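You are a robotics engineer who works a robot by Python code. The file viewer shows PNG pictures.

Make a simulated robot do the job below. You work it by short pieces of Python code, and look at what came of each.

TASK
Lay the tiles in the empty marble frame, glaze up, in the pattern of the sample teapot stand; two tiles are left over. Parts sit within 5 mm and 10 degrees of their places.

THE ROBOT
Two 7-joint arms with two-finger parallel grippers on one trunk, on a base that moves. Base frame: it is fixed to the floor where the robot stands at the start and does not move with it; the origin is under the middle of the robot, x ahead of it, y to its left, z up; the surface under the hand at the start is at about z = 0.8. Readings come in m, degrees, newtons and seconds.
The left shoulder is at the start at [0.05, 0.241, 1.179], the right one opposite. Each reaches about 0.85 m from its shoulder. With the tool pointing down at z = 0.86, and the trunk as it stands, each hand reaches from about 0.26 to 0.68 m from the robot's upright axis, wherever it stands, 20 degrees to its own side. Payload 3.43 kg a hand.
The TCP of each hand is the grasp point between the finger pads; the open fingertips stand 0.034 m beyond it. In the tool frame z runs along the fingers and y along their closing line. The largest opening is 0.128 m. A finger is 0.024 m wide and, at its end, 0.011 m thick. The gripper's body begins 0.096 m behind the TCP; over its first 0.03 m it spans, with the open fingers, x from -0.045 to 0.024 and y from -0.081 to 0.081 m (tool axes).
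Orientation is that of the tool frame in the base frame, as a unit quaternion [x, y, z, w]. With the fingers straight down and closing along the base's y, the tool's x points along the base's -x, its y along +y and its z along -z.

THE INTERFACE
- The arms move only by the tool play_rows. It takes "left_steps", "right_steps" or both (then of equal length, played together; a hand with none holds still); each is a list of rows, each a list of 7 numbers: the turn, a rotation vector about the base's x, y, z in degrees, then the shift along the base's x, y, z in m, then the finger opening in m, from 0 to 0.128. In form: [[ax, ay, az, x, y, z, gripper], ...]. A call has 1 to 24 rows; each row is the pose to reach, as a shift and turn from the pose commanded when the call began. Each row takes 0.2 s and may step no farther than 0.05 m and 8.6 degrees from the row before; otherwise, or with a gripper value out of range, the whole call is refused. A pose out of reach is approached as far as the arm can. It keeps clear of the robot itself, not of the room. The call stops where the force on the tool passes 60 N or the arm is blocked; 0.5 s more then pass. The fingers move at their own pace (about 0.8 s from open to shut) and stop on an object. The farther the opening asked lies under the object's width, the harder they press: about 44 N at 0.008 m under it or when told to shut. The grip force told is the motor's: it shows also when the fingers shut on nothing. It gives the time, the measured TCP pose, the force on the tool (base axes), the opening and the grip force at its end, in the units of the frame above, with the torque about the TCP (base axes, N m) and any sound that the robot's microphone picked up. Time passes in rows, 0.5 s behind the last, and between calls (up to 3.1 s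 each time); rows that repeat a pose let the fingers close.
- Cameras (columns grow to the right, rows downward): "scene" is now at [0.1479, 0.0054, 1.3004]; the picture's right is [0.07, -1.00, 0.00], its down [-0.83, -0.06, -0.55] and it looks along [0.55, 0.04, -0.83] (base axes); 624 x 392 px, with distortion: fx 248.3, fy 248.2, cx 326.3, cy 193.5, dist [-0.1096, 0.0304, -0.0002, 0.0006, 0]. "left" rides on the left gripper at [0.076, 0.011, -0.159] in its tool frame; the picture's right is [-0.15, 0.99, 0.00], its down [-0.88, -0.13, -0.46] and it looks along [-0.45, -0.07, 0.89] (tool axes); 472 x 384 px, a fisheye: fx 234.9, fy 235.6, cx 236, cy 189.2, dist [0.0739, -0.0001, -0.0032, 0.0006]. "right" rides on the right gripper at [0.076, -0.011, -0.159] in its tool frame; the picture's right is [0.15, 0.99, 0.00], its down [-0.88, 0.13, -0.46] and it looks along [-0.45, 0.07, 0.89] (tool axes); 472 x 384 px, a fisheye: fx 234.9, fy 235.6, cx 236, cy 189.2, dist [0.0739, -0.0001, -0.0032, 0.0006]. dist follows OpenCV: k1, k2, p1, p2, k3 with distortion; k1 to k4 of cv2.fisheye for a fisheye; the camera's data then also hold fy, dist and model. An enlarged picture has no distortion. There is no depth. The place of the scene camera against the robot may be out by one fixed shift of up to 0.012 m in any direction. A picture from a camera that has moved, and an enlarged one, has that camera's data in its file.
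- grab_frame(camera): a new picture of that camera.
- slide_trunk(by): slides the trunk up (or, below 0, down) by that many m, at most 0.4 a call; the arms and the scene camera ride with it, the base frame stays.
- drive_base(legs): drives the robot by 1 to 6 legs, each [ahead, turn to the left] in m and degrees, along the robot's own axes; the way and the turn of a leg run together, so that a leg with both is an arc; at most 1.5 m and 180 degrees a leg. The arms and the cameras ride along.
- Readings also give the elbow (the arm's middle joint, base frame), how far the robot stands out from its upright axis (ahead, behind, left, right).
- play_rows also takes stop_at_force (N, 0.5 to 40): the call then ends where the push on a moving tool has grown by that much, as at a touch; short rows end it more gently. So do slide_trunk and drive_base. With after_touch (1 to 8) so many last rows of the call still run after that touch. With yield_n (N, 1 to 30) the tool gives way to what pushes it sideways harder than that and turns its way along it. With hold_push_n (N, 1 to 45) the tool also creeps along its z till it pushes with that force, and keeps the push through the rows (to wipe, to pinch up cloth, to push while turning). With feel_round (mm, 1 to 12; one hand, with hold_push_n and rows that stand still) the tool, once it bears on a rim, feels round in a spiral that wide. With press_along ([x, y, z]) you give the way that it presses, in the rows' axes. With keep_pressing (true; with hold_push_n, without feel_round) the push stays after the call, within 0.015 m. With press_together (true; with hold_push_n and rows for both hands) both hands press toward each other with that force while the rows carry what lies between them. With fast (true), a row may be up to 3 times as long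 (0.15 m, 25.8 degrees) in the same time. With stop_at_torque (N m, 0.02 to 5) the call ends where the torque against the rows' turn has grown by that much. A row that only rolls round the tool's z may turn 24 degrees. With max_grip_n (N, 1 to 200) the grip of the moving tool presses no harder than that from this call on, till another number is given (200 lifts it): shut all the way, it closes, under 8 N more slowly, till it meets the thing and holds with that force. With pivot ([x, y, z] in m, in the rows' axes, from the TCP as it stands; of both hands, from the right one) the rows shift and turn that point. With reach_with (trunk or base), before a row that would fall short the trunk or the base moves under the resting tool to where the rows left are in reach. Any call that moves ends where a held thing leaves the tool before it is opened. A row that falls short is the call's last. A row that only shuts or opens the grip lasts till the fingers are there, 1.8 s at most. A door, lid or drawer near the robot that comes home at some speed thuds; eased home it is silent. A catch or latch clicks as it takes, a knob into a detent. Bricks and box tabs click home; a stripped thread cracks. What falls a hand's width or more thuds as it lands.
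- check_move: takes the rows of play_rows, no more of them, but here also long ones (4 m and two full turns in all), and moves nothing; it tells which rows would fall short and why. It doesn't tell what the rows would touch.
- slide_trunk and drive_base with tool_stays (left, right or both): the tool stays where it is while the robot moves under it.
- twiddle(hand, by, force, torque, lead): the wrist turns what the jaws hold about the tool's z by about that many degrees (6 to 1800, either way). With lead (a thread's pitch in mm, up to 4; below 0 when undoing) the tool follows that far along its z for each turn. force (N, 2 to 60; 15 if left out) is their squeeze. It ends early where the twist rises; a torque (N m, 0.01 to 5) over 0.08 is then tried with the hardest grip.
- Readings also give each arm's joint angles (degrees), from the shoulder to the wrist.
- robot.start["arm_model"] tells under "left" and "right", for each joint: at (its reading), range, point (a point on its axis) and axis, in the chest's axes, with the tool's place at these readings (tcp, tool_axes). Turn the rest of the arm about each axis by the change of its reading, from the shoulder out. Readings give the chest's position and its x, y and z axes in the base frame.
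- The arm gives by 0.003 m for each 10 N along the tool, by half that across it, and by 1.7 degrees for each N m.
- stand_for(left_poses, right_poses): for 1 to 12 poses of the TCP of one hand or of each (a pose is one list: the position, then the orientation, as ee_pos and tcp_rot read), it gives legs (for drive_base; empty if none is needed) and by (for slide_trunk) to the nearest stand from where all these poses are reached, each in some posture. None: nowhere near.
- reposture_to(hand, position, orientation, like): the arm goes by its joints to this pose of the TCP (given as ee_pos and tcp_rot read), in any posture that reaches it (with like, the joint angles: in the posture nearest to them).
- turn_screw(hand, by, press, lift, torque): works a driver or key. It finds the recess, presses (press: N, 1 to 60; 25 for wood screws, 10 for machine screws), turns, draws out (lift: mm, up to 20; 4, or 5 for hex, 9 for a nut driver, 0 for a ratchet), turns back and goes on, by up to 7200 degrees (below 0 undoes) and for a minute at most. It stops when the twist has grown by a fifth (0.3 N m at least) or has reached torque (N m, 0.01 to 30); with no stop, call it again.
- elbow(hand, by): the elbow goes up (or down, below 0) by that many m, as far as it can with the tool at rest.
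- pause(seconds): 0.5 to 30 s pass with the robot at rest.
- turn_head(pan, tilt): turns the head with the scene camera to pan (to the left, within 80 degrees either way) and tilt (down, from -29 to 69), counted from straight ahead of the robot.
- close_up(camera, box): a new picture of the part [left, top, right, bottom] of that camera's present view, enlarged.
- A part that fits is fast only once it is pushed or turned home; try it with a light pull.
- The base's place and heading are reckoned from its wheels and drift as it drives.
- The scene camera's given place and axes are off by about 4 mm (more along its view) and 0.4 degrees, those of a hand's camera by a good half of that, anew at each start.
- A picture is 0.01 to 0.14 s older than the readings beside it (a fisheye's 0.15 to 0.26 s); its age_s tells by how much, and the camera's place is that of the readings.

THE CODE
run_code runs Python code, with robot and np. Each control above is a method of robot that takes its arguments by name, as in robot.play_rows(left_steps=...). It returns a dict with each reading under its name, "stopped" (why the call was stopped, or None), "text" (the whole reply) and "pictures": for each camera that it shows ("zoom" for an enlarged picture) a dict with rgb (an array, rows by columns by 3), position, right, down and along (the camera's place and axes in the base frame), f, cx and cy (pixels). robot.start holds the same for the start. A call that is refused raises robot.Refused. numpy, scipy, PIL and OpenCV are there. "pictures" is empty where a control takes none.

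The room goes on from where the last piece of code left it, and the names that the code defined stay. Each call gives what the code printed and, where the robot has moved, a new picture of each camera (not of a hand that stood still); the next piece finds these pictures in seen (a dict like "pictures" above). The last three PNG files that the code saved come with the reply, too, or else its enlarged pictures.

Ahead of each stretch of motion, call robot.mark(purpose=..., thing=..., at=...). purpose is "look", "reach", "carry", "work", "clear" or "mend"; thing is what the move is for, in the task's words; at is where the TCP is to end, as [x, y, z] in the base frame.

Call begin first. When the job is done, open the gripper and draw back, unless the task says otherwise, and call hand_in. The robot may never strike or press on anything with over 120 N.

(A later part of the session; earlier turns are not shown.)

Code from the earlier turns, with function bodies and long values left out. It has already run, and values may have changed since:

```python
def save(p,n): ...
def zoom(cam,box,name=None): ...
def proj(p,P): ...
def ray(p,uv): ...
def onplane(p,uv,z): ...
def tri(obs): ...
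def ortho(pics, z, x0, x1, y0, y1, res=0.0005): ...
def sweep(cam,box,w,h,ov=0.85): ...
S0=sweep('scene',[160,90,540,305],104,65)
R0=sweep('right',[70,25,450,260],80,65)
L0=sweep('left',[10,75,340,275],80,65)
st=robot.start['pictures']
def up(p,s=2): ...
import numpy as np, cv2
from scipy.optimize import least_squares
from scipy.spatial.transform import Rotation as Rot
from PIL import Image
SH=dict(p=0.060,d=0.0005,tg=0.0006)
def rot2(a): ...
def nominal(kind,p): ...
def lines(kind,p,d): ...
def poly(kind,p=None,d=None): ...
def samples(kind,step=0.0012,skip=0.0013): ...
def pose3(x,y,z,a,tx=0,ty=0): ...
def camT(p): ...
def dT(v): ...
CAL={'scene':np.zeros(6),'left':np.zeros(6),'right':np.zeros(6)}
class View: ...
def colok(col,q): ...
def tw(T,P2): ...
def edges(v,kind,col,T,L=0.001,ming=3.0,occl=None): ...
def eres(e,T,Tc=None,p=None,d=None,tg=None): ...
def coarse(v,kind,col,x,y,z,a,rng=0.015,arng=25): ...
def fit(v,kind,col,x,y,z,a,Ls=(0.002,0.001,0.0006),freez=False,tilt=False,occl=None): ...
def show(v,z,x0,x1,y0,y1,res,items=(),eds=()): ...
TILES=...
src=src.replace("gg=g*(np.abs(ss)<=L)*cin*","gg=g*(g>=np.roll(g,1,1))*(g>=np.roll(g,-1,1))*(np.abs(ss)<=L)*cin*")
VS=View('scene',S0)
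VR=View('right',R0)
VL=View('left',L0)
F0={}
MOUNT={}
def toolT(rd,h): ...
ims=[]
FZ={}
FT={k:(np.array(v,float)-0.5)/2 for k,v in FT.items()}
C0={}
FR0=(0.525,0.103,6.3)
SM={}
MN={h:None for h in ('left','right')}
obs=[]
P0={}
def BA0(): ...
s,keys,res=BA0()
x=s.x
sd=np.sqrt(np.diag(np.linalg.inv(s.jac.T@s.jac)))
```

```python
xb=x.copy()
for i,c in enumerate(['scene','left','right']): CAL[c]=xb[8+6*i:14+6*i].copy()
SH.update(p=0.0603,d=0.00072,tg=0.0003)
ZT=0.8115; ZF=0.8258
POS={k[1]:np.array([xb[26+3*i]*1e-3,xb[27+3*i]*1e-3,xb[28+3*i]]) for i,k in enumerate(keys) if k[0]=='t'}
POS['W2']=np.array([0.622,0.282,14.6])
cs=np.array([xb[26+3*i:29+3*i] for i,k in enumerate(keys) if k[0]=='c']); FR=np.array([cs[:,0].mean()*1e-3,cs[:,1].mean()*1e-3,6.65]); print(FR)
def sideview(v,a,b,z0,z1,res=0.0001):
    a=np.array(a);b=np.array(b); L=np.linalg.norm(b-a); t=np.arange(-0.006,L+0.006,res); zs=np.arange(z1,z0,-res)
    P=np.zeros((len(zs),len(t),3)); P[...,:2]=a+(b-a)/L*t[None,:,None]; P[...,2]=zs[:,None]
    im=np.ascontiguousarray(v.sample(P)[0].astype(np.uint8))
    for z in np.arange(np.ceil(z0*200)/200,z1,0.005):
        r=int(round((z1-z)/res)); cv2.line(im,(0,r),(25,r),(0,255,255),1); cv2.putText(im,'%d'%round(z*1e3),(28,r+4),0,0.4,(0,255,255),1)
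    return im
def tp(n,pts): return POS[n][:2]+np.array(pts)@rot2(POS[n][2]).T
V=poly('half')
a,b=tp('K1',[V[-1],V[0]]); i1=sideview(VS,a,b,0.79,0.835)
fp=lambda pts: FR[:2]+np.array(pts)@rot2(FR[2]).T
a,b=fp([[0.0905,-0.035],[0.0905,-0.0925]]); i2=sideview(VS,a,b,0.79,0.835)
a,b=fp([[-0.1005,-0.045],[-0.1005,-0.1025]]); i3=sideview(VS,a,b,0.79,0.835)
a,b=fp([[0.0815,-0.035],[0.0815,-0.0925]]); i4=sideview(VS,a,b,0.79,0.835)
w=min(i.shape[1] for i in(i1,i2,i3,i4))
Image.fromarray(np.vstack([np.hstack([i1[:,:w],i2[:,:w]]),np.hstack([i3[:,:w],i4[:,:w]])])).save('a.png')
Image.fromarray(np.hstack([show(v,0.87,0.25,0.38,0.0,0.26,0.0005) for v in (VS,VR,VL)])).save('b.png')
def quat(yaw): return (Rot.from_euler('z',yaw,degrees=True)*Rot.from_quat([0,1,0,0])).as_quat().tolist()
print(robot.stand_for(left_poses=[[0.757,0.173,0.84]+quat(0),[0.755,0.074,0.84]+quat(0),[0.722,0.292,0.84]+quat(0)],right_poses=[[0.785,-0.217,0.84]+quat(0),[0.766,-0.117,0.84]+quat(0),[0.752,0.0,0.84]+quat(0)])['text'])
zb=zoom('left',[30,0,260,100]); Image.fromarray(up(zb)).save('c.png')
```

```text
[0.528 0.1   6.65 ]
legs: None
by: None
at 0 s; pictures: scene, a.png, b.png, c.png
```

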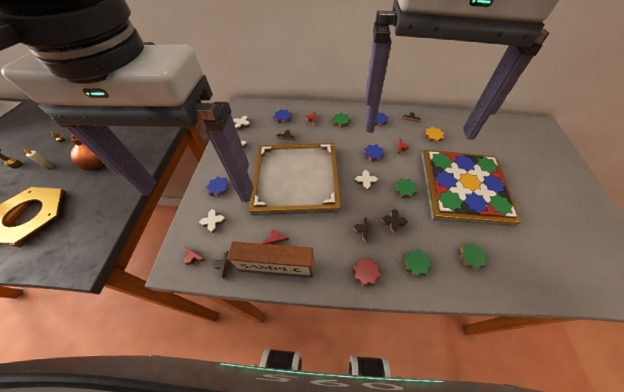

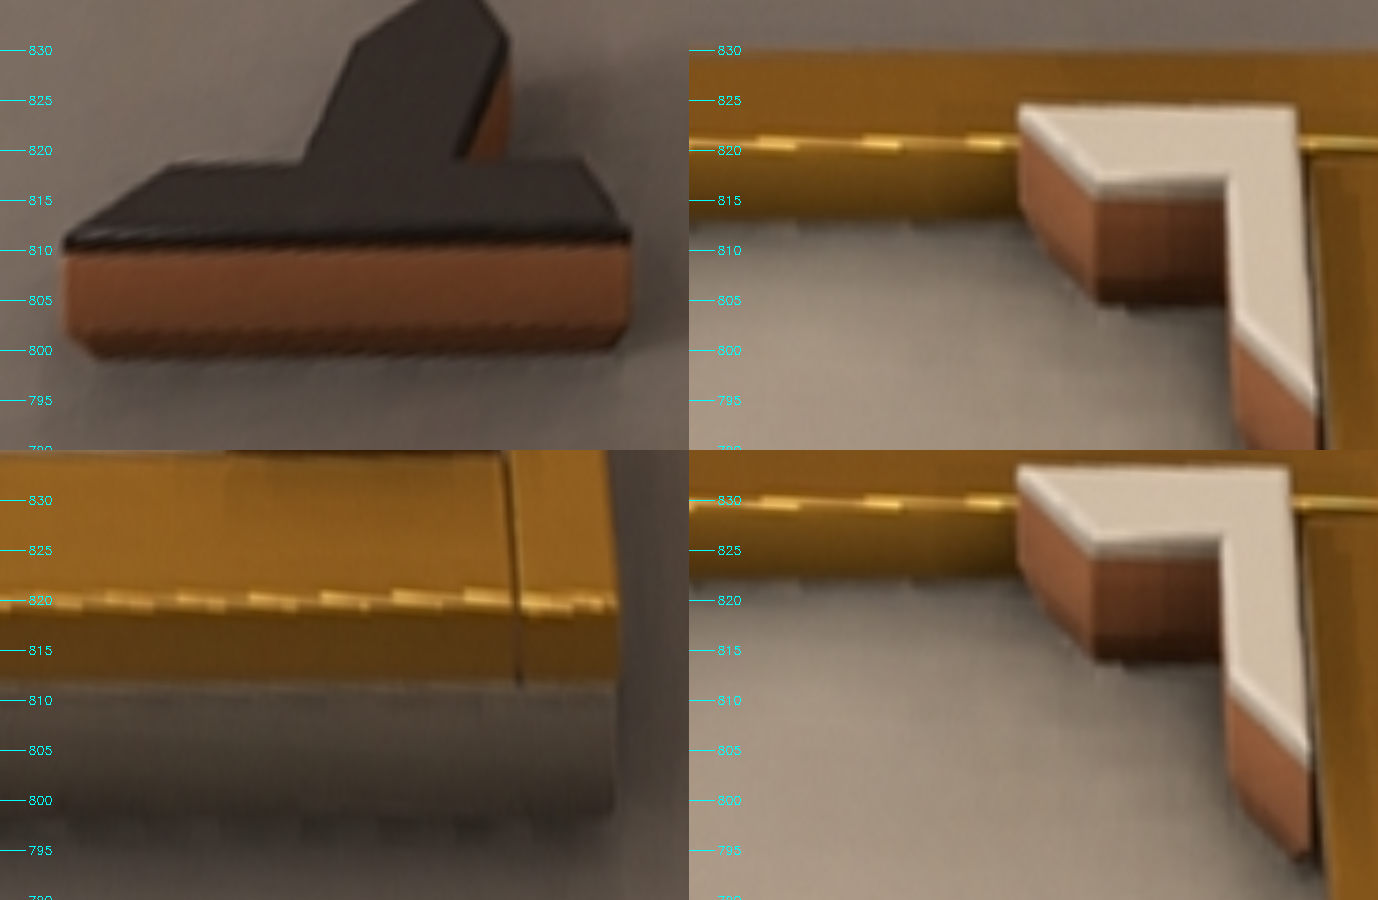

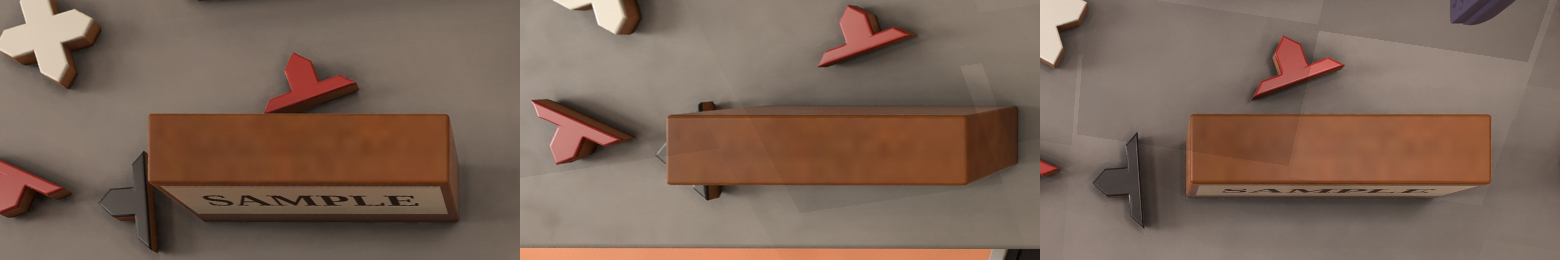

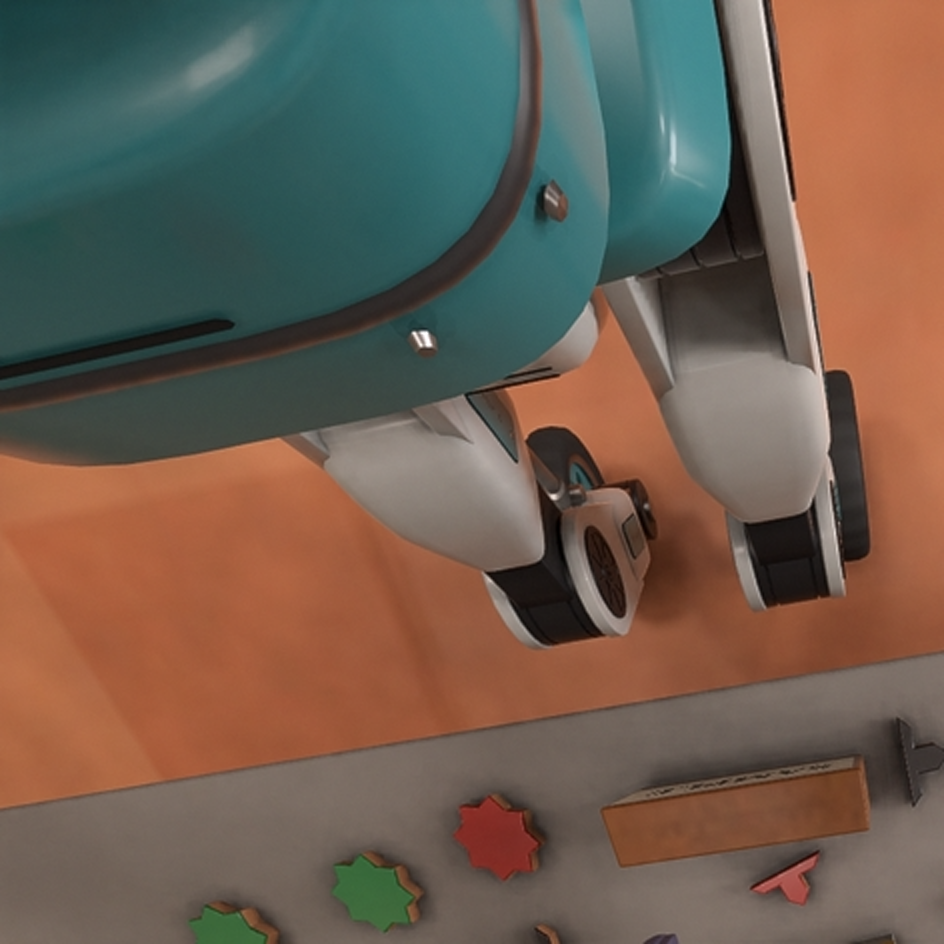

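```python
for h,p in [('left',[0.757,0.173]),('left',[0.755,0.074]),('left',[0.722,0.292]),('left',[0.68,0.148]),('right',[0.785,-0.217]),('right',[0.766,-0.117]),('right',[0.752,0.0]),('right',[0.712,-0.276]),('right',[0.657,-0.17]),('right',[0.61,0.08]),('left',[0.61,0.08])]:
    r=robot.stand_for(**{h+'_poses':[p+[0.845]+quat(0)]}); print(h,p,r['text'].replace('\n',' | '))
r=robot.check_move(right_steps=[[0,0,0,0.785-0.4267,-0.217+0.109,0.845-1.0966,0.128]]); print(r['text'])
r=robot.check_move(right_steps=[[0,0,0,x-0.4267,-0.217+0.109,0.845-1.0966,0.128] for x in np.arange(0.6,0.72,0.01)]); print(r['text'])
print(r.keys())
```

```text
left [0.757, 0.173] legs: [[0.0, -90.0], [-0.075, 0.0], [0.0, 30.0]] | by: -0.1
left [0.755, 0.074] legs: [[0.0, -60.0]] | by: -0.1
left [0.722, 0.292] legs: [[0.0, -90.0], [-0.15, 0.0], [0.0, 30.0]] | by: -0.1
left [0.68, 0.148] legs: [[0.0, -60.0]] | by: 0.0
right [0.785, -0.217] legs: [[0.0, -63.4], [0.1677, 0.0], [0.0, 153.4]] | by: -0.2
right [0.766, -0.117] legs: [[0.075, 0.0], [0.0, 90.0]] | by: -0.2
right [0.752, 0.0] legs: [[0.075, 0.0], [0.0, 90.0]] | by: -0.2
right [0.712, -0.276] legs: [[0.0, -90.0], [0.15, 0.0], [0.0, 150.0]] | by: 0.0
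right [0.657, -0.17] legs: [[0.0, 30.0]] | by: -0.1
right [0.61, 0.08] legs: [[0.0, -90.0], [-0.075, 0.0], [0.0, 120.0]] | by: -0.1
left [0.61, 0.08] legs: [[0.0, -45.0], [0.1061, 0.0], [0.0, 45.0]] | by: -0.1
right hand would fall short: row 1 (row 1: joint 7 at its end (1 is at the shoulder); short by 0.158 m and 0.0 degrees; no clear posture reaches the last pose from here; it does with the base 0.2 m ahead and 0.0 to the left; with reach_with the robot looks for a place from which the rows are in reach)
right hand would fall short: row 7, 8, 9, 10, 11, 12 (row 7: joint 7 at its end (1 is at the shoulder); short by 0.007 m and 0.0 degrees; no clear posture reaches the last pose from here; it does with the base 0.1 m ahead and 0.0 to the left and the trunk moved by -0.15; it does with the tool turned by [0.0, -30.0, 0.0] degrees about the base axes; with reach_with the robot looks for a place from which the rows are in reach)
dict_keys(['stopped', 'text', 'right hand would fall short', 'pictures'])
at 0 s; pictures: scene
```

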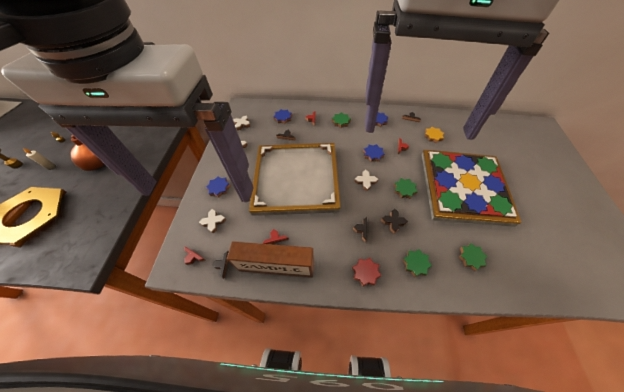

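```python
for uv in [(100,465),(280,436),(470,395),(540,360),(600,290),(520,388),(590,360),(700,250),(610,283),(750,520),(420,340),(555,200)]:
    d=ray(zb,(np.array(uv)-.5)/2); o=zb['position']
    print(uv,[ (o+d*(xx-o[0])/d[0]).round(3).tolist() for xx in (0.14,0.11,0.08)])
print(tri([(st['scene'],[281,351]),(st['left'],[209,50]),(st['right'],[340,8])]))
print(tri([(st['scene'],[370,358]),(st['left'],[133,68]),(st['right'],[243,12])]))
AM=robot.start['arm_model']
def fk(h,q):
    m=AM[h]; T=np.eye(4); ax=[];pt=[]
    for i in range(7):
        a=np.array(m['axis'][i]); a=a/np.linalg.norm(a); p=np.array(m['point'][i])
        ax.append(T[:3,:3]@a); pt.append(T[:3,:3]@p+T[:3,3])
        R=Rot.from_rotvec(a*np.radians(q[i]-m['at'][i])).as_matrix(); J=np.eye(4); J[:3,:3]=R; J[:3,3]=p-R@p; T=T@J
    E=np.eye(4); E[:3,:3]=np.array(m['tool_axes']).T; E[:3,3]=m['tcp']
    return T@E,np.array(ax),np.array(pt)
def Rtool(yaw): return (Rot.from_euler('z',yaw,degrees=True)*Rot.from_quat([0,1,0,0])).as_matrix()
def ikstep(h,q,P,R,chest,it=30):
    q=np.array(q,float); rg=np.array(AM[h]['range'])
    for _ in range(it):
        T,ax,pt=fk(h,q); e=np.r_[P-chest-T[:3,3],Rot.from_matrix(R@T[:3,:3].T).as_rotvec()*0.3]
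        if np.linalg.norm(e)<1e-5: break
        J=np.vstack([np.cross(ax,T[:3,3]-pt).T,ax.T*0.3]); dq=J.T@np.linalg.solve(J@J.T+1e-4*np.eye(6),e)
        q=np.clip(q+np.degrees(dq),rg[:,0],rg[:,1])
    return q,np.linalg.norm(e)
def ikpath(h,q,p0,y0,p1,y1,chest,n=15):
    for t in np.linspace(0,1,n)[1:]:
        q,e=ikstep(h,q,np.array(p0)*(1-t)+np.array(p1)*t,Rtool(y0*(1-t)+y1*t),chest)
    return q,e
CH=np.array([0,0,1.179])
for h,pts in (('left',[(0.297,0.233),(0.375,0.127),(0.30,0.293),(0.45,0.12),(0.45,0.06),(0.49,0.17),(0.59,0.14)]),('right',[(0.397,-0.056),(0.33,-0.17),(0.347,-0.294),(0.50,0.025),(0.475,0.035),(0.46,0.15)])):
    for p in pts:
        q,e=ikpath(h,AM[h]['at'],robot.start[h+'_ee_pos'],0,list(p)+[0.845],0,CH); print(h,p,q.round(0),round(e,4))
q,e=ikpath('left',AM['left']['at'],robot.start['left_ee_pos'],0,robot.start['left_ee_pos'],30,CH); print(q)
q,e=ikpath('right',AM['right']['at'],robot.start['right_ee_pos'],0,robot.start['right_ee_pos'],30,CH); print(q)
```

```text
(100, 465) [[0.14, -0.07, 0.943], [0.11, -0.144, 0.865], [0.08, -0.217, 0.788]]
(280, 436) [[0.14, -0.005, 0.938], [0.11, -0.06, 0.858], [0.08, -0.116, 0.779]]
(470, 395) [[0.14, 0.069, 0.939], [0.11, 0.034, 0.86], [0.08, -0.001, 0.781]]
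(540, 360) [[0.14, 0.101, 0.952], [0.11, 0.075, 0.876], [0.08, 0.049, 0.801]]
(600, 290) [[0.14, 0.134, 0.98], [0.11, 0.117, 0.913], [0.08, 0.099, 0.845]]
(520, 388) [[0.14, 0.086, 0.937], [0.11, 0.056, 0.857], [0.08, 0.026, 0.778]]
(590, 360) [[0.14, 0.116, 0.946], [0.11, 0.094, 0.868], [0.08, 0.072, 0.791]]
(700, 250) [[0.14, 0.165, 0.988], [0.11, 0.156, 0.923], [0.08, 0.148, 0.857]]
(610, 283) [[0.14, 0.137, 0.983], [0.11, 0.121, 0.916], [0.08, 0.105, 0.849]]
(750, 520) [[0.14, 0.128, 0.704], [0.11, 0.109, 0.56], [0.08, 0.09, 0.416]]
(420, 340) [[0.14, 0.075, 0.975], [0.11, 0.042, 0.906], [0.08, 0.009, 0.837]]
(555, 200) [[0.14, 0.137, 1.016], [0.11, 0.121, 0.958], [0.08, 0.105, 0.9]]
(array([0.145, 0.122, 0.617]), [np.float64(0.009083987007070828), np.float64(0.03548844567826814), np.float64(0.028767075245165225)])
(array([ 0.147, -0.128,  0.449]), [np.float64(0.00840366764671498), np.float64(0.01147601033203286), np.float64(0.004155890963055966)])
left (0.297, 0.233) [  88.   63. -111.  136.   72.  -75.   76.] 0.0
left (0.375, 0.127) [  88.   36. -107.  116.   81.  -74.   81.] 0.0
left (0.3, 0.293) [  88.   75. -111.  134.   73.  -74.   62.] 0.0
left (0.45, 0.12) [  88.   30. -105.   98.   86.  -74.   69.] 0.0
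left (0.45, 0.06) [  88.   20. -105.   93.   87.  -75.   73.] 0.0
left (0.49, 0.17) [  87.   35. -104.   91.   88.  -74.   57.] 0.0
left (0.59, 0.14) [  85.   16. -101.   56.   93.  -77.   39.] 0.0
right (0.397, -0.056) [  70.   24.  -86.  104. -108.   91. -100.] 0.0
right (0.33, -0.17) [  65.   48.  -84.  128. -111.   90. -102.] 0.0
right (0.347, -0.294) [  62.   70.  -79.  125. -107.   83. -125.] 0.0
right (0.5, 0.025) [  75.    3.  -85.   67. -106.   88. -116.] 0.0
right (0.475, 0.035) [  74.    3.  -86.   72. -106.   88. -111.] 0.0
right (0.46, 0.15) [  75.  -20.  -88.   47. -105.   86. -113.] 0.0
[116.162  51.063 -92.69  127.497 113.806 -93.996 106.892]
[  93.587   26.828  -66.048   98.703  -82.387  114.683 -135.776]
at 0 s; pictures: none, as the robot has not moved
```

```python
src2=r'''
CMD={'left':dict(p=np.array([0.3247,0.1835,1.0646]),yaw=0.,g=0.128),'right':dict(p=np.array([0.4267,-0.1091,1.0967]),yaw=0.,g=0.128)}
LOG=[]
def rounded(W,r):
    W=[np.array(w,float) for w in W]; W=[W[0]]+[b for a,b in zip(W,W[1:]) if np.linalg.norm(b-a)>1e-6]
    if len(W)==1: return np.array([W[0],W[0]+1e-9])
    pts=[W[0]]
    for i in range(1,len(W)-1):
        a,b,c=W[i-1],W[i],W[i+1]; la,lc=np.linalg.norm(b-a),np.linalg.norm(c-b)
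        ra=min(r[0] if i==1 else r[1],la*(1 if i==1 else .5)); rc=min(r[2] if i==len(W)-2 else r[1],lc*(1 if i==len(W)-2 else .5))
        A=b+(a-b)/la*ra; C=b+(c-b)/lc*rc
        for t in np.linspace(0,1,15): pts.append((1-t)**2*A+2*t*(1-t)*b+t*t*C)
    pts.append(W[-1]); P=np.array(pts); s=np.r_[0,np.cumsum(np.linalg.norm(np.diff(P,axis=0),axis=1))]
    u=np.linspace(0,s[-1],400); return np.stack([np.interp(u,s,P[:,k]) for k in range(3)],1)
def path(W,y0,y1,g0,g1,r=(0.02,0.06,0.02),vmax=0.21,acc=0.3,dec=0.2,gwin=(0.15,0.6)):
    P=rounded(W,r); ds=np.linalg.norm(np.diff(P,axis=0),axis=1); s=np.r_[0,np.cumsum(ds)]; L=s[-1]
    hz=np.r_[0,np.cumsum(np.linalg.norm(np.diff(P[:,:2],axis=0),axis=1))]
    u=hz/hz[-1] if hz[-1]>0.01 else s/L
    Y=y0+(y1-y0)*(0.6*u+0.4*u*u*(3-2*u)); sm=(s[1:]+s[:-1])/2
    v=np.minimum(vmax,np.minimum(np.sqrt(2*acc*sm),np.sqrt(2*dec*(L-sm)))); v=np.minimum(v,40*ds/(np.abs(np.diff(Y))+1e-9))
    t=np.r_[0,np.cumsum(ds/np.maximum(v,1e-6))]; n=max(1,int(np.ceil(t[-1]/0.2))); tt=np.linspace(0,t[-1],n+1)[1:]
    out=[]
    for a in tt:
        w=np.clip((np.interp(a,t,u)-gwin[0])/(gwin[1]-gwin[0]),0,1); g=g0+(g1-g0)*w
        if abs(g1-g0)<0.03: g=g1 if w>0 else g0
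        out.append((np.array([np.interp(a,t,P[:,k]) for k in range(3)]),float(np.interp(a,t,Y)),float(g)))
    for i in range(len(out)-2,-1,-1):   # no tiny changes of the opening
        if 0<abs(out[i][2]-g1)<0.004: out[i]=(out[i][0],out[i][1],g1)
        elif 0<abs(out[i][2]-g0)<0.004: out[i]=(out[i][0],out[i][1],g0)
    return out
def arc(p0,y0,g0,p1,y1,g1,zc,up=0.012,dn=0.008,**k):
    p0=np.array(p0,float);p1=np.array(p1,float); za=max(zc,p0[2]); zb=max(zc,p1[2])
    W=[p0,[p0[0],p0[1],za],[p1[0],p1[1],zb],p1]
    return path(W,y0,y1,g0,g1,r=(max(za-p0[2]-up,0.002) if za>p0[2] else 0.1,0.06,max(zb-p1[2]-dn,0.002) if zb>p1[2] else 0.1),**k)
def torows(h,tr):
    c=CMD[h]; return [[0,0,float(y-c['yaw'])]+[float(a) for a in (p-c['p'])]+[float(np.clip(g,0,0.128))] for p,y,g in tr]
def play(left=None,right=None,quiet=False,**kw):
    tr={h:list(t) for h,t in (('left',left),('right',right)) if t}; n=max(len(t) for t in tr.values())
    for h in tr: tr[h]+=[tr[h][-1]]*(n-len(tr[h]))
    for i in range(0,n,24):
        r=robot.play_rows(**{h+'_steps':torows(h,t[i:i+24]) for h,t in tr.items()},**kw); LOG.append(r)
        for h,t in tr.items():
            p,y,g=t[i:i+24][-1]; CMD[h].update(p=np.array(p),yaw=y,g=g)
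        if r['stopped']: print('STOPPED',r['stopped']); print(r['text']); break
    if not quiet:
        for h in tr:
            Rm=Rot.from_quat(r[h+'_tcp_rot']).as_matrix(); er=Rot.from_matrix(Rm@Rtool(CMD[h]['yaw']).T).as_rotvec(degrees=True)
            print(h,'rows',n,'t',r['clock'],'cmd',(CMD[h]['p']*1e3).round(1),'yaw %.1f'%CMD[h]['yaw'],'err mm',((np.array(r[h+'_ee_pos'])-CMD[h]['p'])*1e3).round(1),'deg',er.round(2),'F',r[h+'_ft_force'],'gap',r[h+'_finger_gap'],'gf',r[h+'_grip_force'],'q',r[h+'_joint angles'])
        for l in r['text'].split('\n'):
            if any(w in l for w in ('sound','short','heard','thud','click')): print('  >>',l)
    return r
def chk(h,pts):
    c=CMD[h]; rows=[[0,0,float(y-c['yaw'])]+[float(a) for a in np.array(p)-c['p']]+[0.06] for p,y in pts]
    return robot.check_move(**{h+'_steps':rows})['text']
def grabv(h,P,H=0.04,extra=(),rd=None):
    # zooms of the hand camera around points P (with half sizes)
    rd=LOG[-1] if rd is None else rd
    base=robot.grab_frame(camera=h)['pictures'][h]; pics=[]; Tc=camT(base)@dT(CAL[h])
    b=dict(base); b.update(position=Tc[:3,3],right=Tc[:3,0],down=Tc[:3,1],along=Tc[:3,2])
    for (p,hh) in [(P,H)]+list(extra):
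        Q=np.array(p)+np.array([[np.cos(a),np.sin(a),0] for a in np.linspace(0,2*np.pi,16)])*hh
        uv=proj(b,Q); lo=np.maximum(uv.min(0),0); hi=np.minimum(uv.max(0),np.array(base['rgb'].shape[1::-1])-1)
        if h!='scene': hi[1]=min(hi[1],275)
        if (hi-lo).min()<6: continue
        c=(lo+hi)/2; s=max(80,(hi-lo).max()); W_,H_=base['rgb'].shape[1::-1]
        if s>125: pics+=sweep(h,[lo[0],lo[1],hi[0],hi[1]],min(90,W_-1-lo[0]),min(90,H_-1-lo[1])); continue
        x0=np.clip(c[0]-s/2,0,W_-s-1); y0=np.clip(c[1]-s/2,0,H_-s-1)
        pics.append(zoom(h,[x0,y0,x0+s,y0+s]))
    v=View(h,pics,rd); v.base=base; v.cmd=dict(CMD.get(h,{})); VIEWS.append(v); return v
VIEWS=[]
def toolof(v): return v.adj@v.T0@np.linalg.inv(MN[v.cam])
def yawof(T): return np.degrees(np.arctan2(-T[1,0],-T[0,0]))
def wrap(a,per=360): return (a+per/2)%per-per/2
'''
open('mot.py','w').write(src2); exec(src2)
fp=lambda pts: FR[:2]+np.array(pts)@rot2(FR[2]).T
def slot(u,v): return list(fp([u,v]))
print(chk('left',[([0.3755,0.127,0.835],19),(slot(-0.0675,-0.03)+[0.85],6.6),([0.36,0.22,0.93],50),([0.296,0.234,0.835],94),([0.36,0.2,0.93],50),(slot(-0.0675,0.03)+[0.85],6.6),([0.4,0.2,0.9],-50),([0.303,0.291,0.84],-114),([0.4,0.2,0.9],-50),(slot(-0.03,0.075)+[0.855],6.6)]))
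print(chk('right',[([0.41,-0.17,1.03],0),([0.398,-0.056,0.84],-3),(slot(-0.03,-0.075)+[0.855],6.6),([0.531,-0.073,0.835],-42),(slot(-0.03,-0.03)+[0.85],-38),([0.328,-0.172,0.84],-35),(slot(-0.06,-0.06)+[0.86],-16),([0.347,-0.294,0.84],-21),(slot(-0.06,0.06)+[0.89],-16),(slot(-0.06,0.06)+[0.86],-16)]))
print(slot(-0.06,0.06))
tl=arc(CMD['left']['p'],0,0.128,[0.3755,0.127,0.872],19.3,0.04,1.0)
tl=path([CMD['left']['p'],[0.3755,0.127,0.95],[0.3755,0.127,0.872]],0,19.3,0.128,0.04,r=(0.1,0.06,0.06),gwin=(0,0.9))
for t in tl: print(t)
```

```text
every row is in reach
right hand would fall short: row 9, 10 (row 9: the arm would meet the robot's body; short by 0.006 m and 0.0 degrees; no clear posture reaches the last pose from here; it does with the tool turned by [13.0, 7.0, 0.0] degrees about the base axes; with reach_with the robot looks for a place from which the rows are in reach)
[np.float64(0.4619310541181506), np.float64(0.15300644360140175)]
(array([0.327, 0.181, 1.059]), 0.5604988886872083, 0.12364448519795884)
(array([0.333, 0.174, 1.046]), 2.4296189768588787, 0.11209738761787678)
(array([0.343, 0.164, 1.024]), 6.29843896042161, 0.0934672257151632)
(array([0.355, 0.15 , 0.993]), 11.795864145355791, 0.06999881185128562)
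(array([0.365, 0.138, 0.959]), 16.227055685631797, 0.04954076546913047)
(array([0.372, 0.131, 0.929]), 18.391953548385317, 0.04)
(array([0.375, 0.128, 0.905]), 19.16374205918015, 0.04)
(array([0.376, 0.127, 0.887]), 19.3, 0.04)
(array([0.376, 0.127, 0.876]), 19.3, 0.04)
(array([0.376, 0.127, 0.872]), 19.3, 0.04000000000000001)
at 0 s; pictures: scene
```

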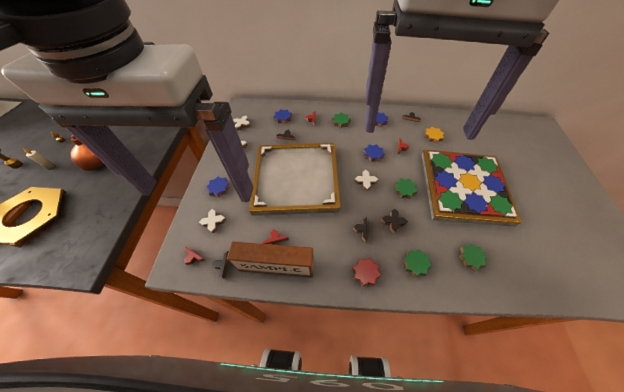

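```python
robot.mark(purpose='reach',thing='red half-cross tile',at=[0.3755,0.127,0.835])
tr_=path([CMD['right']['p'],[0.41,-0.16,1.06]],0,0,0.128,0.128,acc=0.1,dec=0.1)
r=play(left=tl,right=tr_)
print(r['text'])
v=grabv('left',list(POS['R3'][:2])+[ZT],0.036,extra=[(slot(-0.08,0.08)+[ZF],0.025),(slot(-0.08,-0.08)+[ZF],0.025)])
print((np.linalg.inv(toolT(r,'left'))@v.T0).round(4))
f=fit(v,'half','red',*POS['R3'][:2],ZT,POS['R3'][2]); f2=fit(v,'half','red',f['x'],f['y'],ZT,f['a'],freez=True)
pf=lambda f:'(%.2f %.2f %.2f) a %.2f tilt %.1f %.1f rms %.2f frac %.2f mean %.2f'%(f['x']*1e3,f['y']*1e3,f['z']*1e3,f['a'],f['tx'],f['ty'],f['rms'],f['frac'],f['mean'])
print(pf(f));print(pf(f2),POS['R3']); print(toolof(v)[:3,3])
Image.fromarray(show(v,ZT,f['x']-0.03,f['x']+0.05,f['y']-0.04,f['y']+0.04,0.0001,[('half',f['T'])],[f['e']])).save('a.png')
```

```text
left rows 10 t 2.5 cmd [375.5 127.  872. ] yaw 19.3 err mm [-0.4 -0.1  0.4] deg [-0.21 -0.15 -0.07] F [-0.1, 0.0, -0.4] gap 0.0397 gf 0.1 q [91.7, 36.7, -106.2, 117.3, 84.1, -75.7, 100.3]
right rows 10 t 2.5 cmd [ 410. -160. 1060.] yaw 0.0 err mm [-1.1 -1.3  0.1] deg [0. 0. 0.] F [-0.9, -0.1, -0.2] gap 0.128 gf 0.1 q [100.1, 40.8, -80.6, 109.2, -77.3, 102.4, -109.6]
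clock: 2.5
left_ee_pos: [0.3751, 0.1269, 0.8724]
left_tcp_rot: [-0.167, 0.986, -0.002, 0.001]
left_ft_force: [-0.1, 0.0, -0.4]
left_ft_torque: [-0.01, 0.02, 0.03]
left_finger_gap: 0.0397
left_grip_force: 0.1
left_joint angles: [91.7, 36.7, -106.2, 117.3, 84.1, -75.7, 100.3]
left_elbow: [0.3093, 0.4144, 1.183]
right_ee_pos: [0.4089, -0.1613, 1.0601]
right_tcp_rot: [0.0, 1.0, 0.0, 0.0]
right_ft_force: [-0.9, -0.1, -0.2]
right_ft_torque: [-0.01, 0.01, -0.01]
right_finger_gap: 0.128
right_grip_force: 0.1
right_joint angles: [100.1, 40.8, -80.6, 109.2, -77.3, 102.4, -109.6]
right_elbow: [0.2899, -0.4314, 1.228]
left joints allow a turn about the tool's z of: [270.0, -70.0]
right joints allow a turn about the tool's z of: [290.0, -60.0]
trunk travel left (down, up): [-0.35, 0.051]
robot x, y, heading: [-0.0006, -0.0025, 0.2]
stands out: [0.455, 0.28, 0.476, 0.491]
chest position: [0.0004, 0.0005, 1.1796]
chest axes: [[1.0, 0.0, 0.0], [0.0, 1.0, 0.0], [0.0, 0.0, 1.0]]
head pan, tilt: [4.0, 56.3]
[[-0.146 -0.881 -0.45   0.076]
 [ 0.989 -0.13  -0.067  0.011]
 [ 0.    -0.455  0.891 -0.159]
 [ 0.     0.     0.     1.   ]]
Traceback (most recent call last):
  File "code14", line 8, in <module>
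    f=fit(v,'half','red',*POS['R3'][:2],ZT,POS['R3'][2]); f2=fit(v,'half','red',f['x'],f['y'],ZT,f['a'],freez=True)
                                                                                ~^^^^^
TypeError: 'NoneType' object is not subscriptable
at 3 s; pictures: scene, right, left, 110_zoom.png, 111_zoom.png, 112_zoom.png
```

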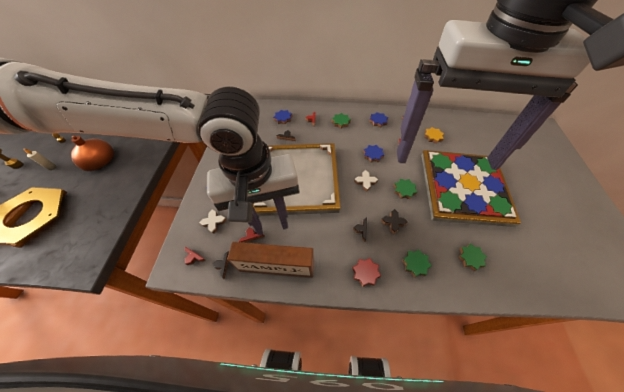

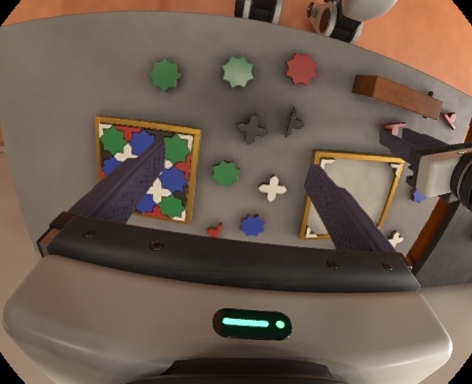

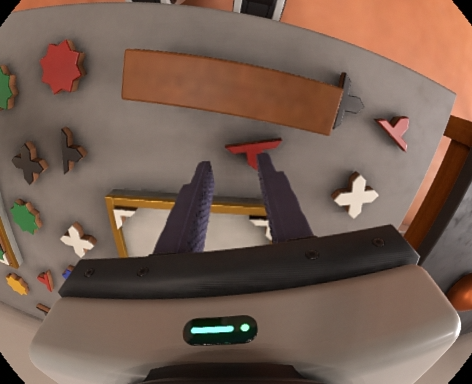

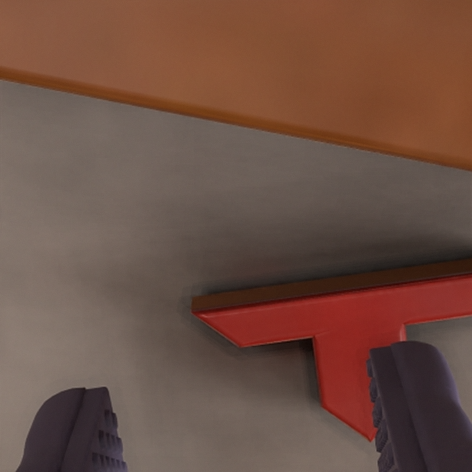

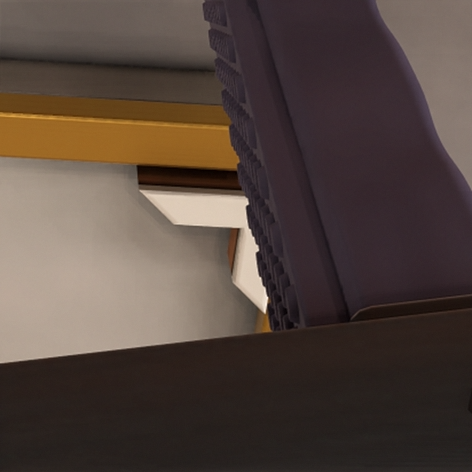

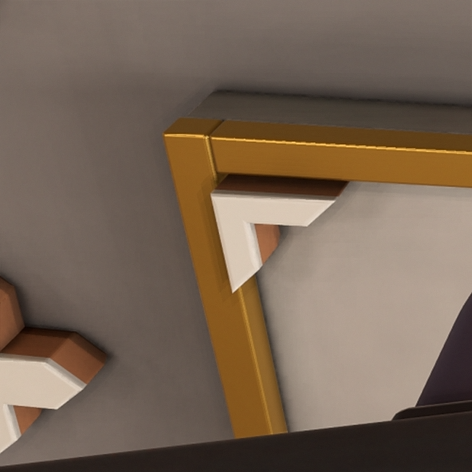

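```python
pf=lambda f:'None' if f is None else '(%.2f %.2f %.2f) a %.2f tilt %.1f %.1f rms %.2f frac %.2f mean %.2f'%(f['x']*1e3,f['y']*1e3,f['z']*1e3,f['a'],f['tx'],f['ty'],f['rms'],f['frac'],f['mean'])
S1=sweep('scene',[160,90,540,305],104,65); VS1=View('scene',S1)
v=grabv('left',[0.36,0.137,ZT],0.04,extra=[(slot(-0.08,0.08)+[ZF],0.025),(slot(-0.08,-0.08)+[ZF],0.025)]+[(list(POS[n][:2])+[ZT],0.036) for n in ('W3','R4','RS','K3','K4','W4')])
def find(v,n,rng=0.02,arng=10,z=None,**k):
    kd,c=TILES[n][:2]; z=ZT if z is None else z
    b=coarse(v,kd,c,POS[n][0],POS[n][1],z,POS[n][2],rng,arng)
    return fit(v,kd,c,b[1],b[2],z,b[3],**k) if b[0]>0.3 else None
for n in TILES:
    f=find(VS1,n,0.025,44 if n=='W2' else 10); print('scene',n,pf(f),'' if f is None else (np.array([f['x']*1e3,f['y']*1e3,f['a']])-POS[n]*[1e3,1e3,1]).round(1))
for n in ('R3','W3','R4','RS','K3','K4','W4'):
    f=find(v,n,0.025); print('left',n,pf(f),'' if f is None else (np.array([f['x']*1e3,f['y']*1e3,f['a']])-POS[n]*[1e3,1e3,1]).round(1))
Image.fromarray(np.vstack([show(VV,ZT,0.26,0.48,-0.12,0.34,0.0004,[('half',pose3(*POS['R3'][:2],ZT,POS['R3'][2]))]) for VV in (VS,VS1,v)])).save('a.png')
```

```text
scene B1 (757.21 172.94 811.50) a 21.64 tilt 0.0 0.0 rms 0.15 frac 1.00 mean 0.06 [-0.2 -0.1 -0.1]
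scene B2 (765.84 -117.03 811.50) a 11.41 tilt 0.0 0.0 rms 0.14 frac 0.98 mean 0.09 [-0.3  0.1 -0.2]
scene B3 (624.28 -95.37 811.50) a 28.75 tilt 0.0 0.0 rms 0.17 frac 0.89 mean 0.09 [-0.1  0.1  0. ]
scene B4 None 
scene G1 (751.85 -3.92 811.50) a 1.61 tilt 0.0 0.0 rms 0.14 frac 0.98 mean 0.07 [-0.1  0.  -0.1]
scene G2 (513.02 -167.58 811.50) a 21.66 tilt 0.0 0.0 rms 0.15 frac 0.84 mean 0.07 [-0.2  0.   0.1]
scene G3 (328.16 -171.93 811.50) a -12.48 tilt 0.0 0.0 rms 0.14 frac 0.96 mean 0.08 [-0.1  0.1 -0. ]
scene G4 (346.78 -294.13 811.50) a 1.19 tilt 0.0 0.0 rms 0.11 frac 0.75 mean 0.03 [-0. -0.  0.]
scene Y (712.35 -275.92 811.50) a 6.98 tilt 0.0 0.0 rms 0.12 frac 1.00 mean -0.04 [-0.2  0.1 -0. ]
scene RS (304.31 -68.71 811.50) a -14.00 tilt 0.0 0.0 rms 0.09 frac 1.00 mean -0.03 [-0.1  0.  -0. ]
scene W1 None 
scene W2 None 
scene W3 (392.37 271.27 811.50) a 16.55 tilt 0.0 0.0 rms 0.12 frac 0.75 mean -0.08 [-0.1 -0.1  0. ]
scene W4 (530.92 -72.67 811.50) a 3.18 tilt 0.0 0.0 rms 0.11 frac 0.94 mean -0.06 [-0.1 -0.   0. ]
scene KC (421.51 -132.75 811.50) a -4.41 tilt 0.0 0.0 rms 0.10 frac 0.71 mean 0.03 [-0.4  0.1  0. ]
scene R1 (754.32 73.87 811.50) a 92.43 tilt 0.0 0.0 rms 0.12 frac 0.97 mean -0.01 [-0.3 -0.  -0. ]
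scene R2 None 
scene R3 None 
scene R4 (316.13 285.48 811.50) a 156.27 tilt 0.0 0.0 rms 0.13 frac 0.96 mean -0.02 [-0.  -0.1  0.1]
scene K1 (663.06 148.08 811.50) a -7.67 tilt 0.0 0.0 rms 0.13 frac 0.62 mean 0.06 [-1.1 -0.6  0.9]
scene K2 None 
scene K3 (397.12 -70.46 811.50) a 87.03 tilt 0.0 0.0 rms 0.10 frac 0.95 mean 0.03 [-0.2 -0.   0.3]
scene K4 (297.15 211.11 811.50) a 94.11 tilt 0.0 0.0 rms 0.15 frac 0.82 mean 0.10 [-0.3 -0.1 -0.1]
left R3 (355.03 139.82 811.50) a 18.69 tilt 0.0 0.0 rms 0.13 frac 0.80 mean -0.09 [ 0.7 20.  -0.6]
left W3 (392.28 270.45 811.50) a 16.60 tilt 0.0 0.0 rms 0.15 frac 0.74 mean -0.11 [-0.2 -0.9  0.1]
left R4 (315.83 283.69 811.50) a 156.31 tilt 0.0 0.0 rms 0.09 frac 0.67 mean -0.04 [-0.3 -1.8  0.1]
left RS (305.17 -68.74 811.50) a -13.80 tilt 0.0 0.0 rms 0.15 frac 0.95 mean -0.12 [ 0.8 -0.   0.2]
left K3 (398.06 -70.26 811.50) a 87.14 tilt 0.0 0.0 rms 0.11 frac 0.57 mean -0.01 [0.7 0.2 0.4]
left K4 (297.63 210.39 811.50) a 94.35 tilt 0.0 0.0 rms 0.15 frac 0.68 mean -0.02 [ 0.2 -0.8  0.2]
left W4 (530.92 -71.97 811.50) a 3.39 tilt 0.0 0.0 rms 0.17 frac 0.87 mean -0.12 [-0.1  0.7  0.3]
at 3 s; pictures: a.png
```

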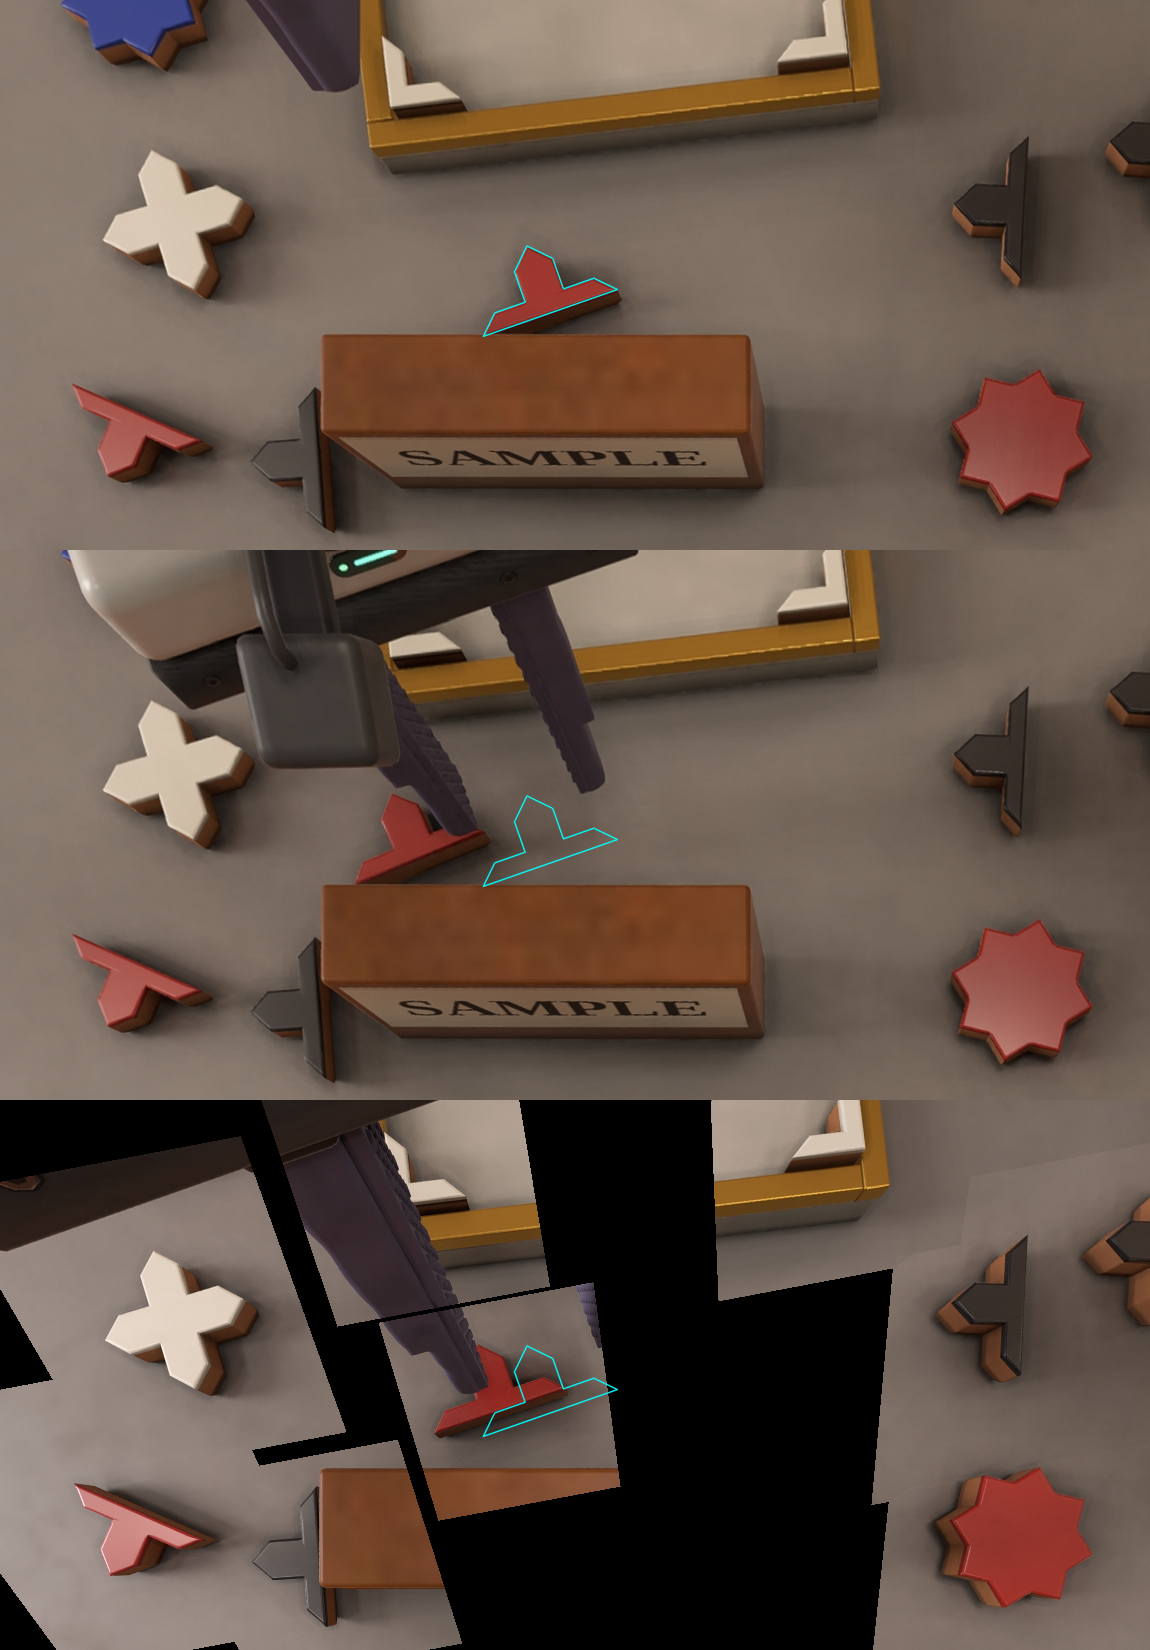

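```python
r=robot.pause(seconds=1.0); print(r['clock'],r['left_ee_pos'],r['left_ft_force']); LOG.append(r)
VS2=View('scene',[zoom('scene',[200,205,304,270])])
v=grabv('left',[0.36,0.172,ZT],0.045)
POS['R3'][1]=0.172
for VV in (VS2,v):
    f=find(VV,'R3',0.03); print(pf(f))
Image.fromarray(np.vstack([show(VV,ZT,0.28,0.44,0.04,0.30,0.0003) for VV in (VS2,v)])).save('a.png')
```

```text
3.7 [0.375, 0.127, 0.8725] [-0.4, 0.3, -0.2]
(356.73 172.49 811.50) a 22.89 tilt 0.0 0.0 rms 0.17 frac 0.63 mean -0.10
(356.97 171.80 811.50) a 23.48 tilt 0.0 0.0 rms 0.13 frac 0.54 mean -0.07
at 4 s; pictures: scene, a.png
```

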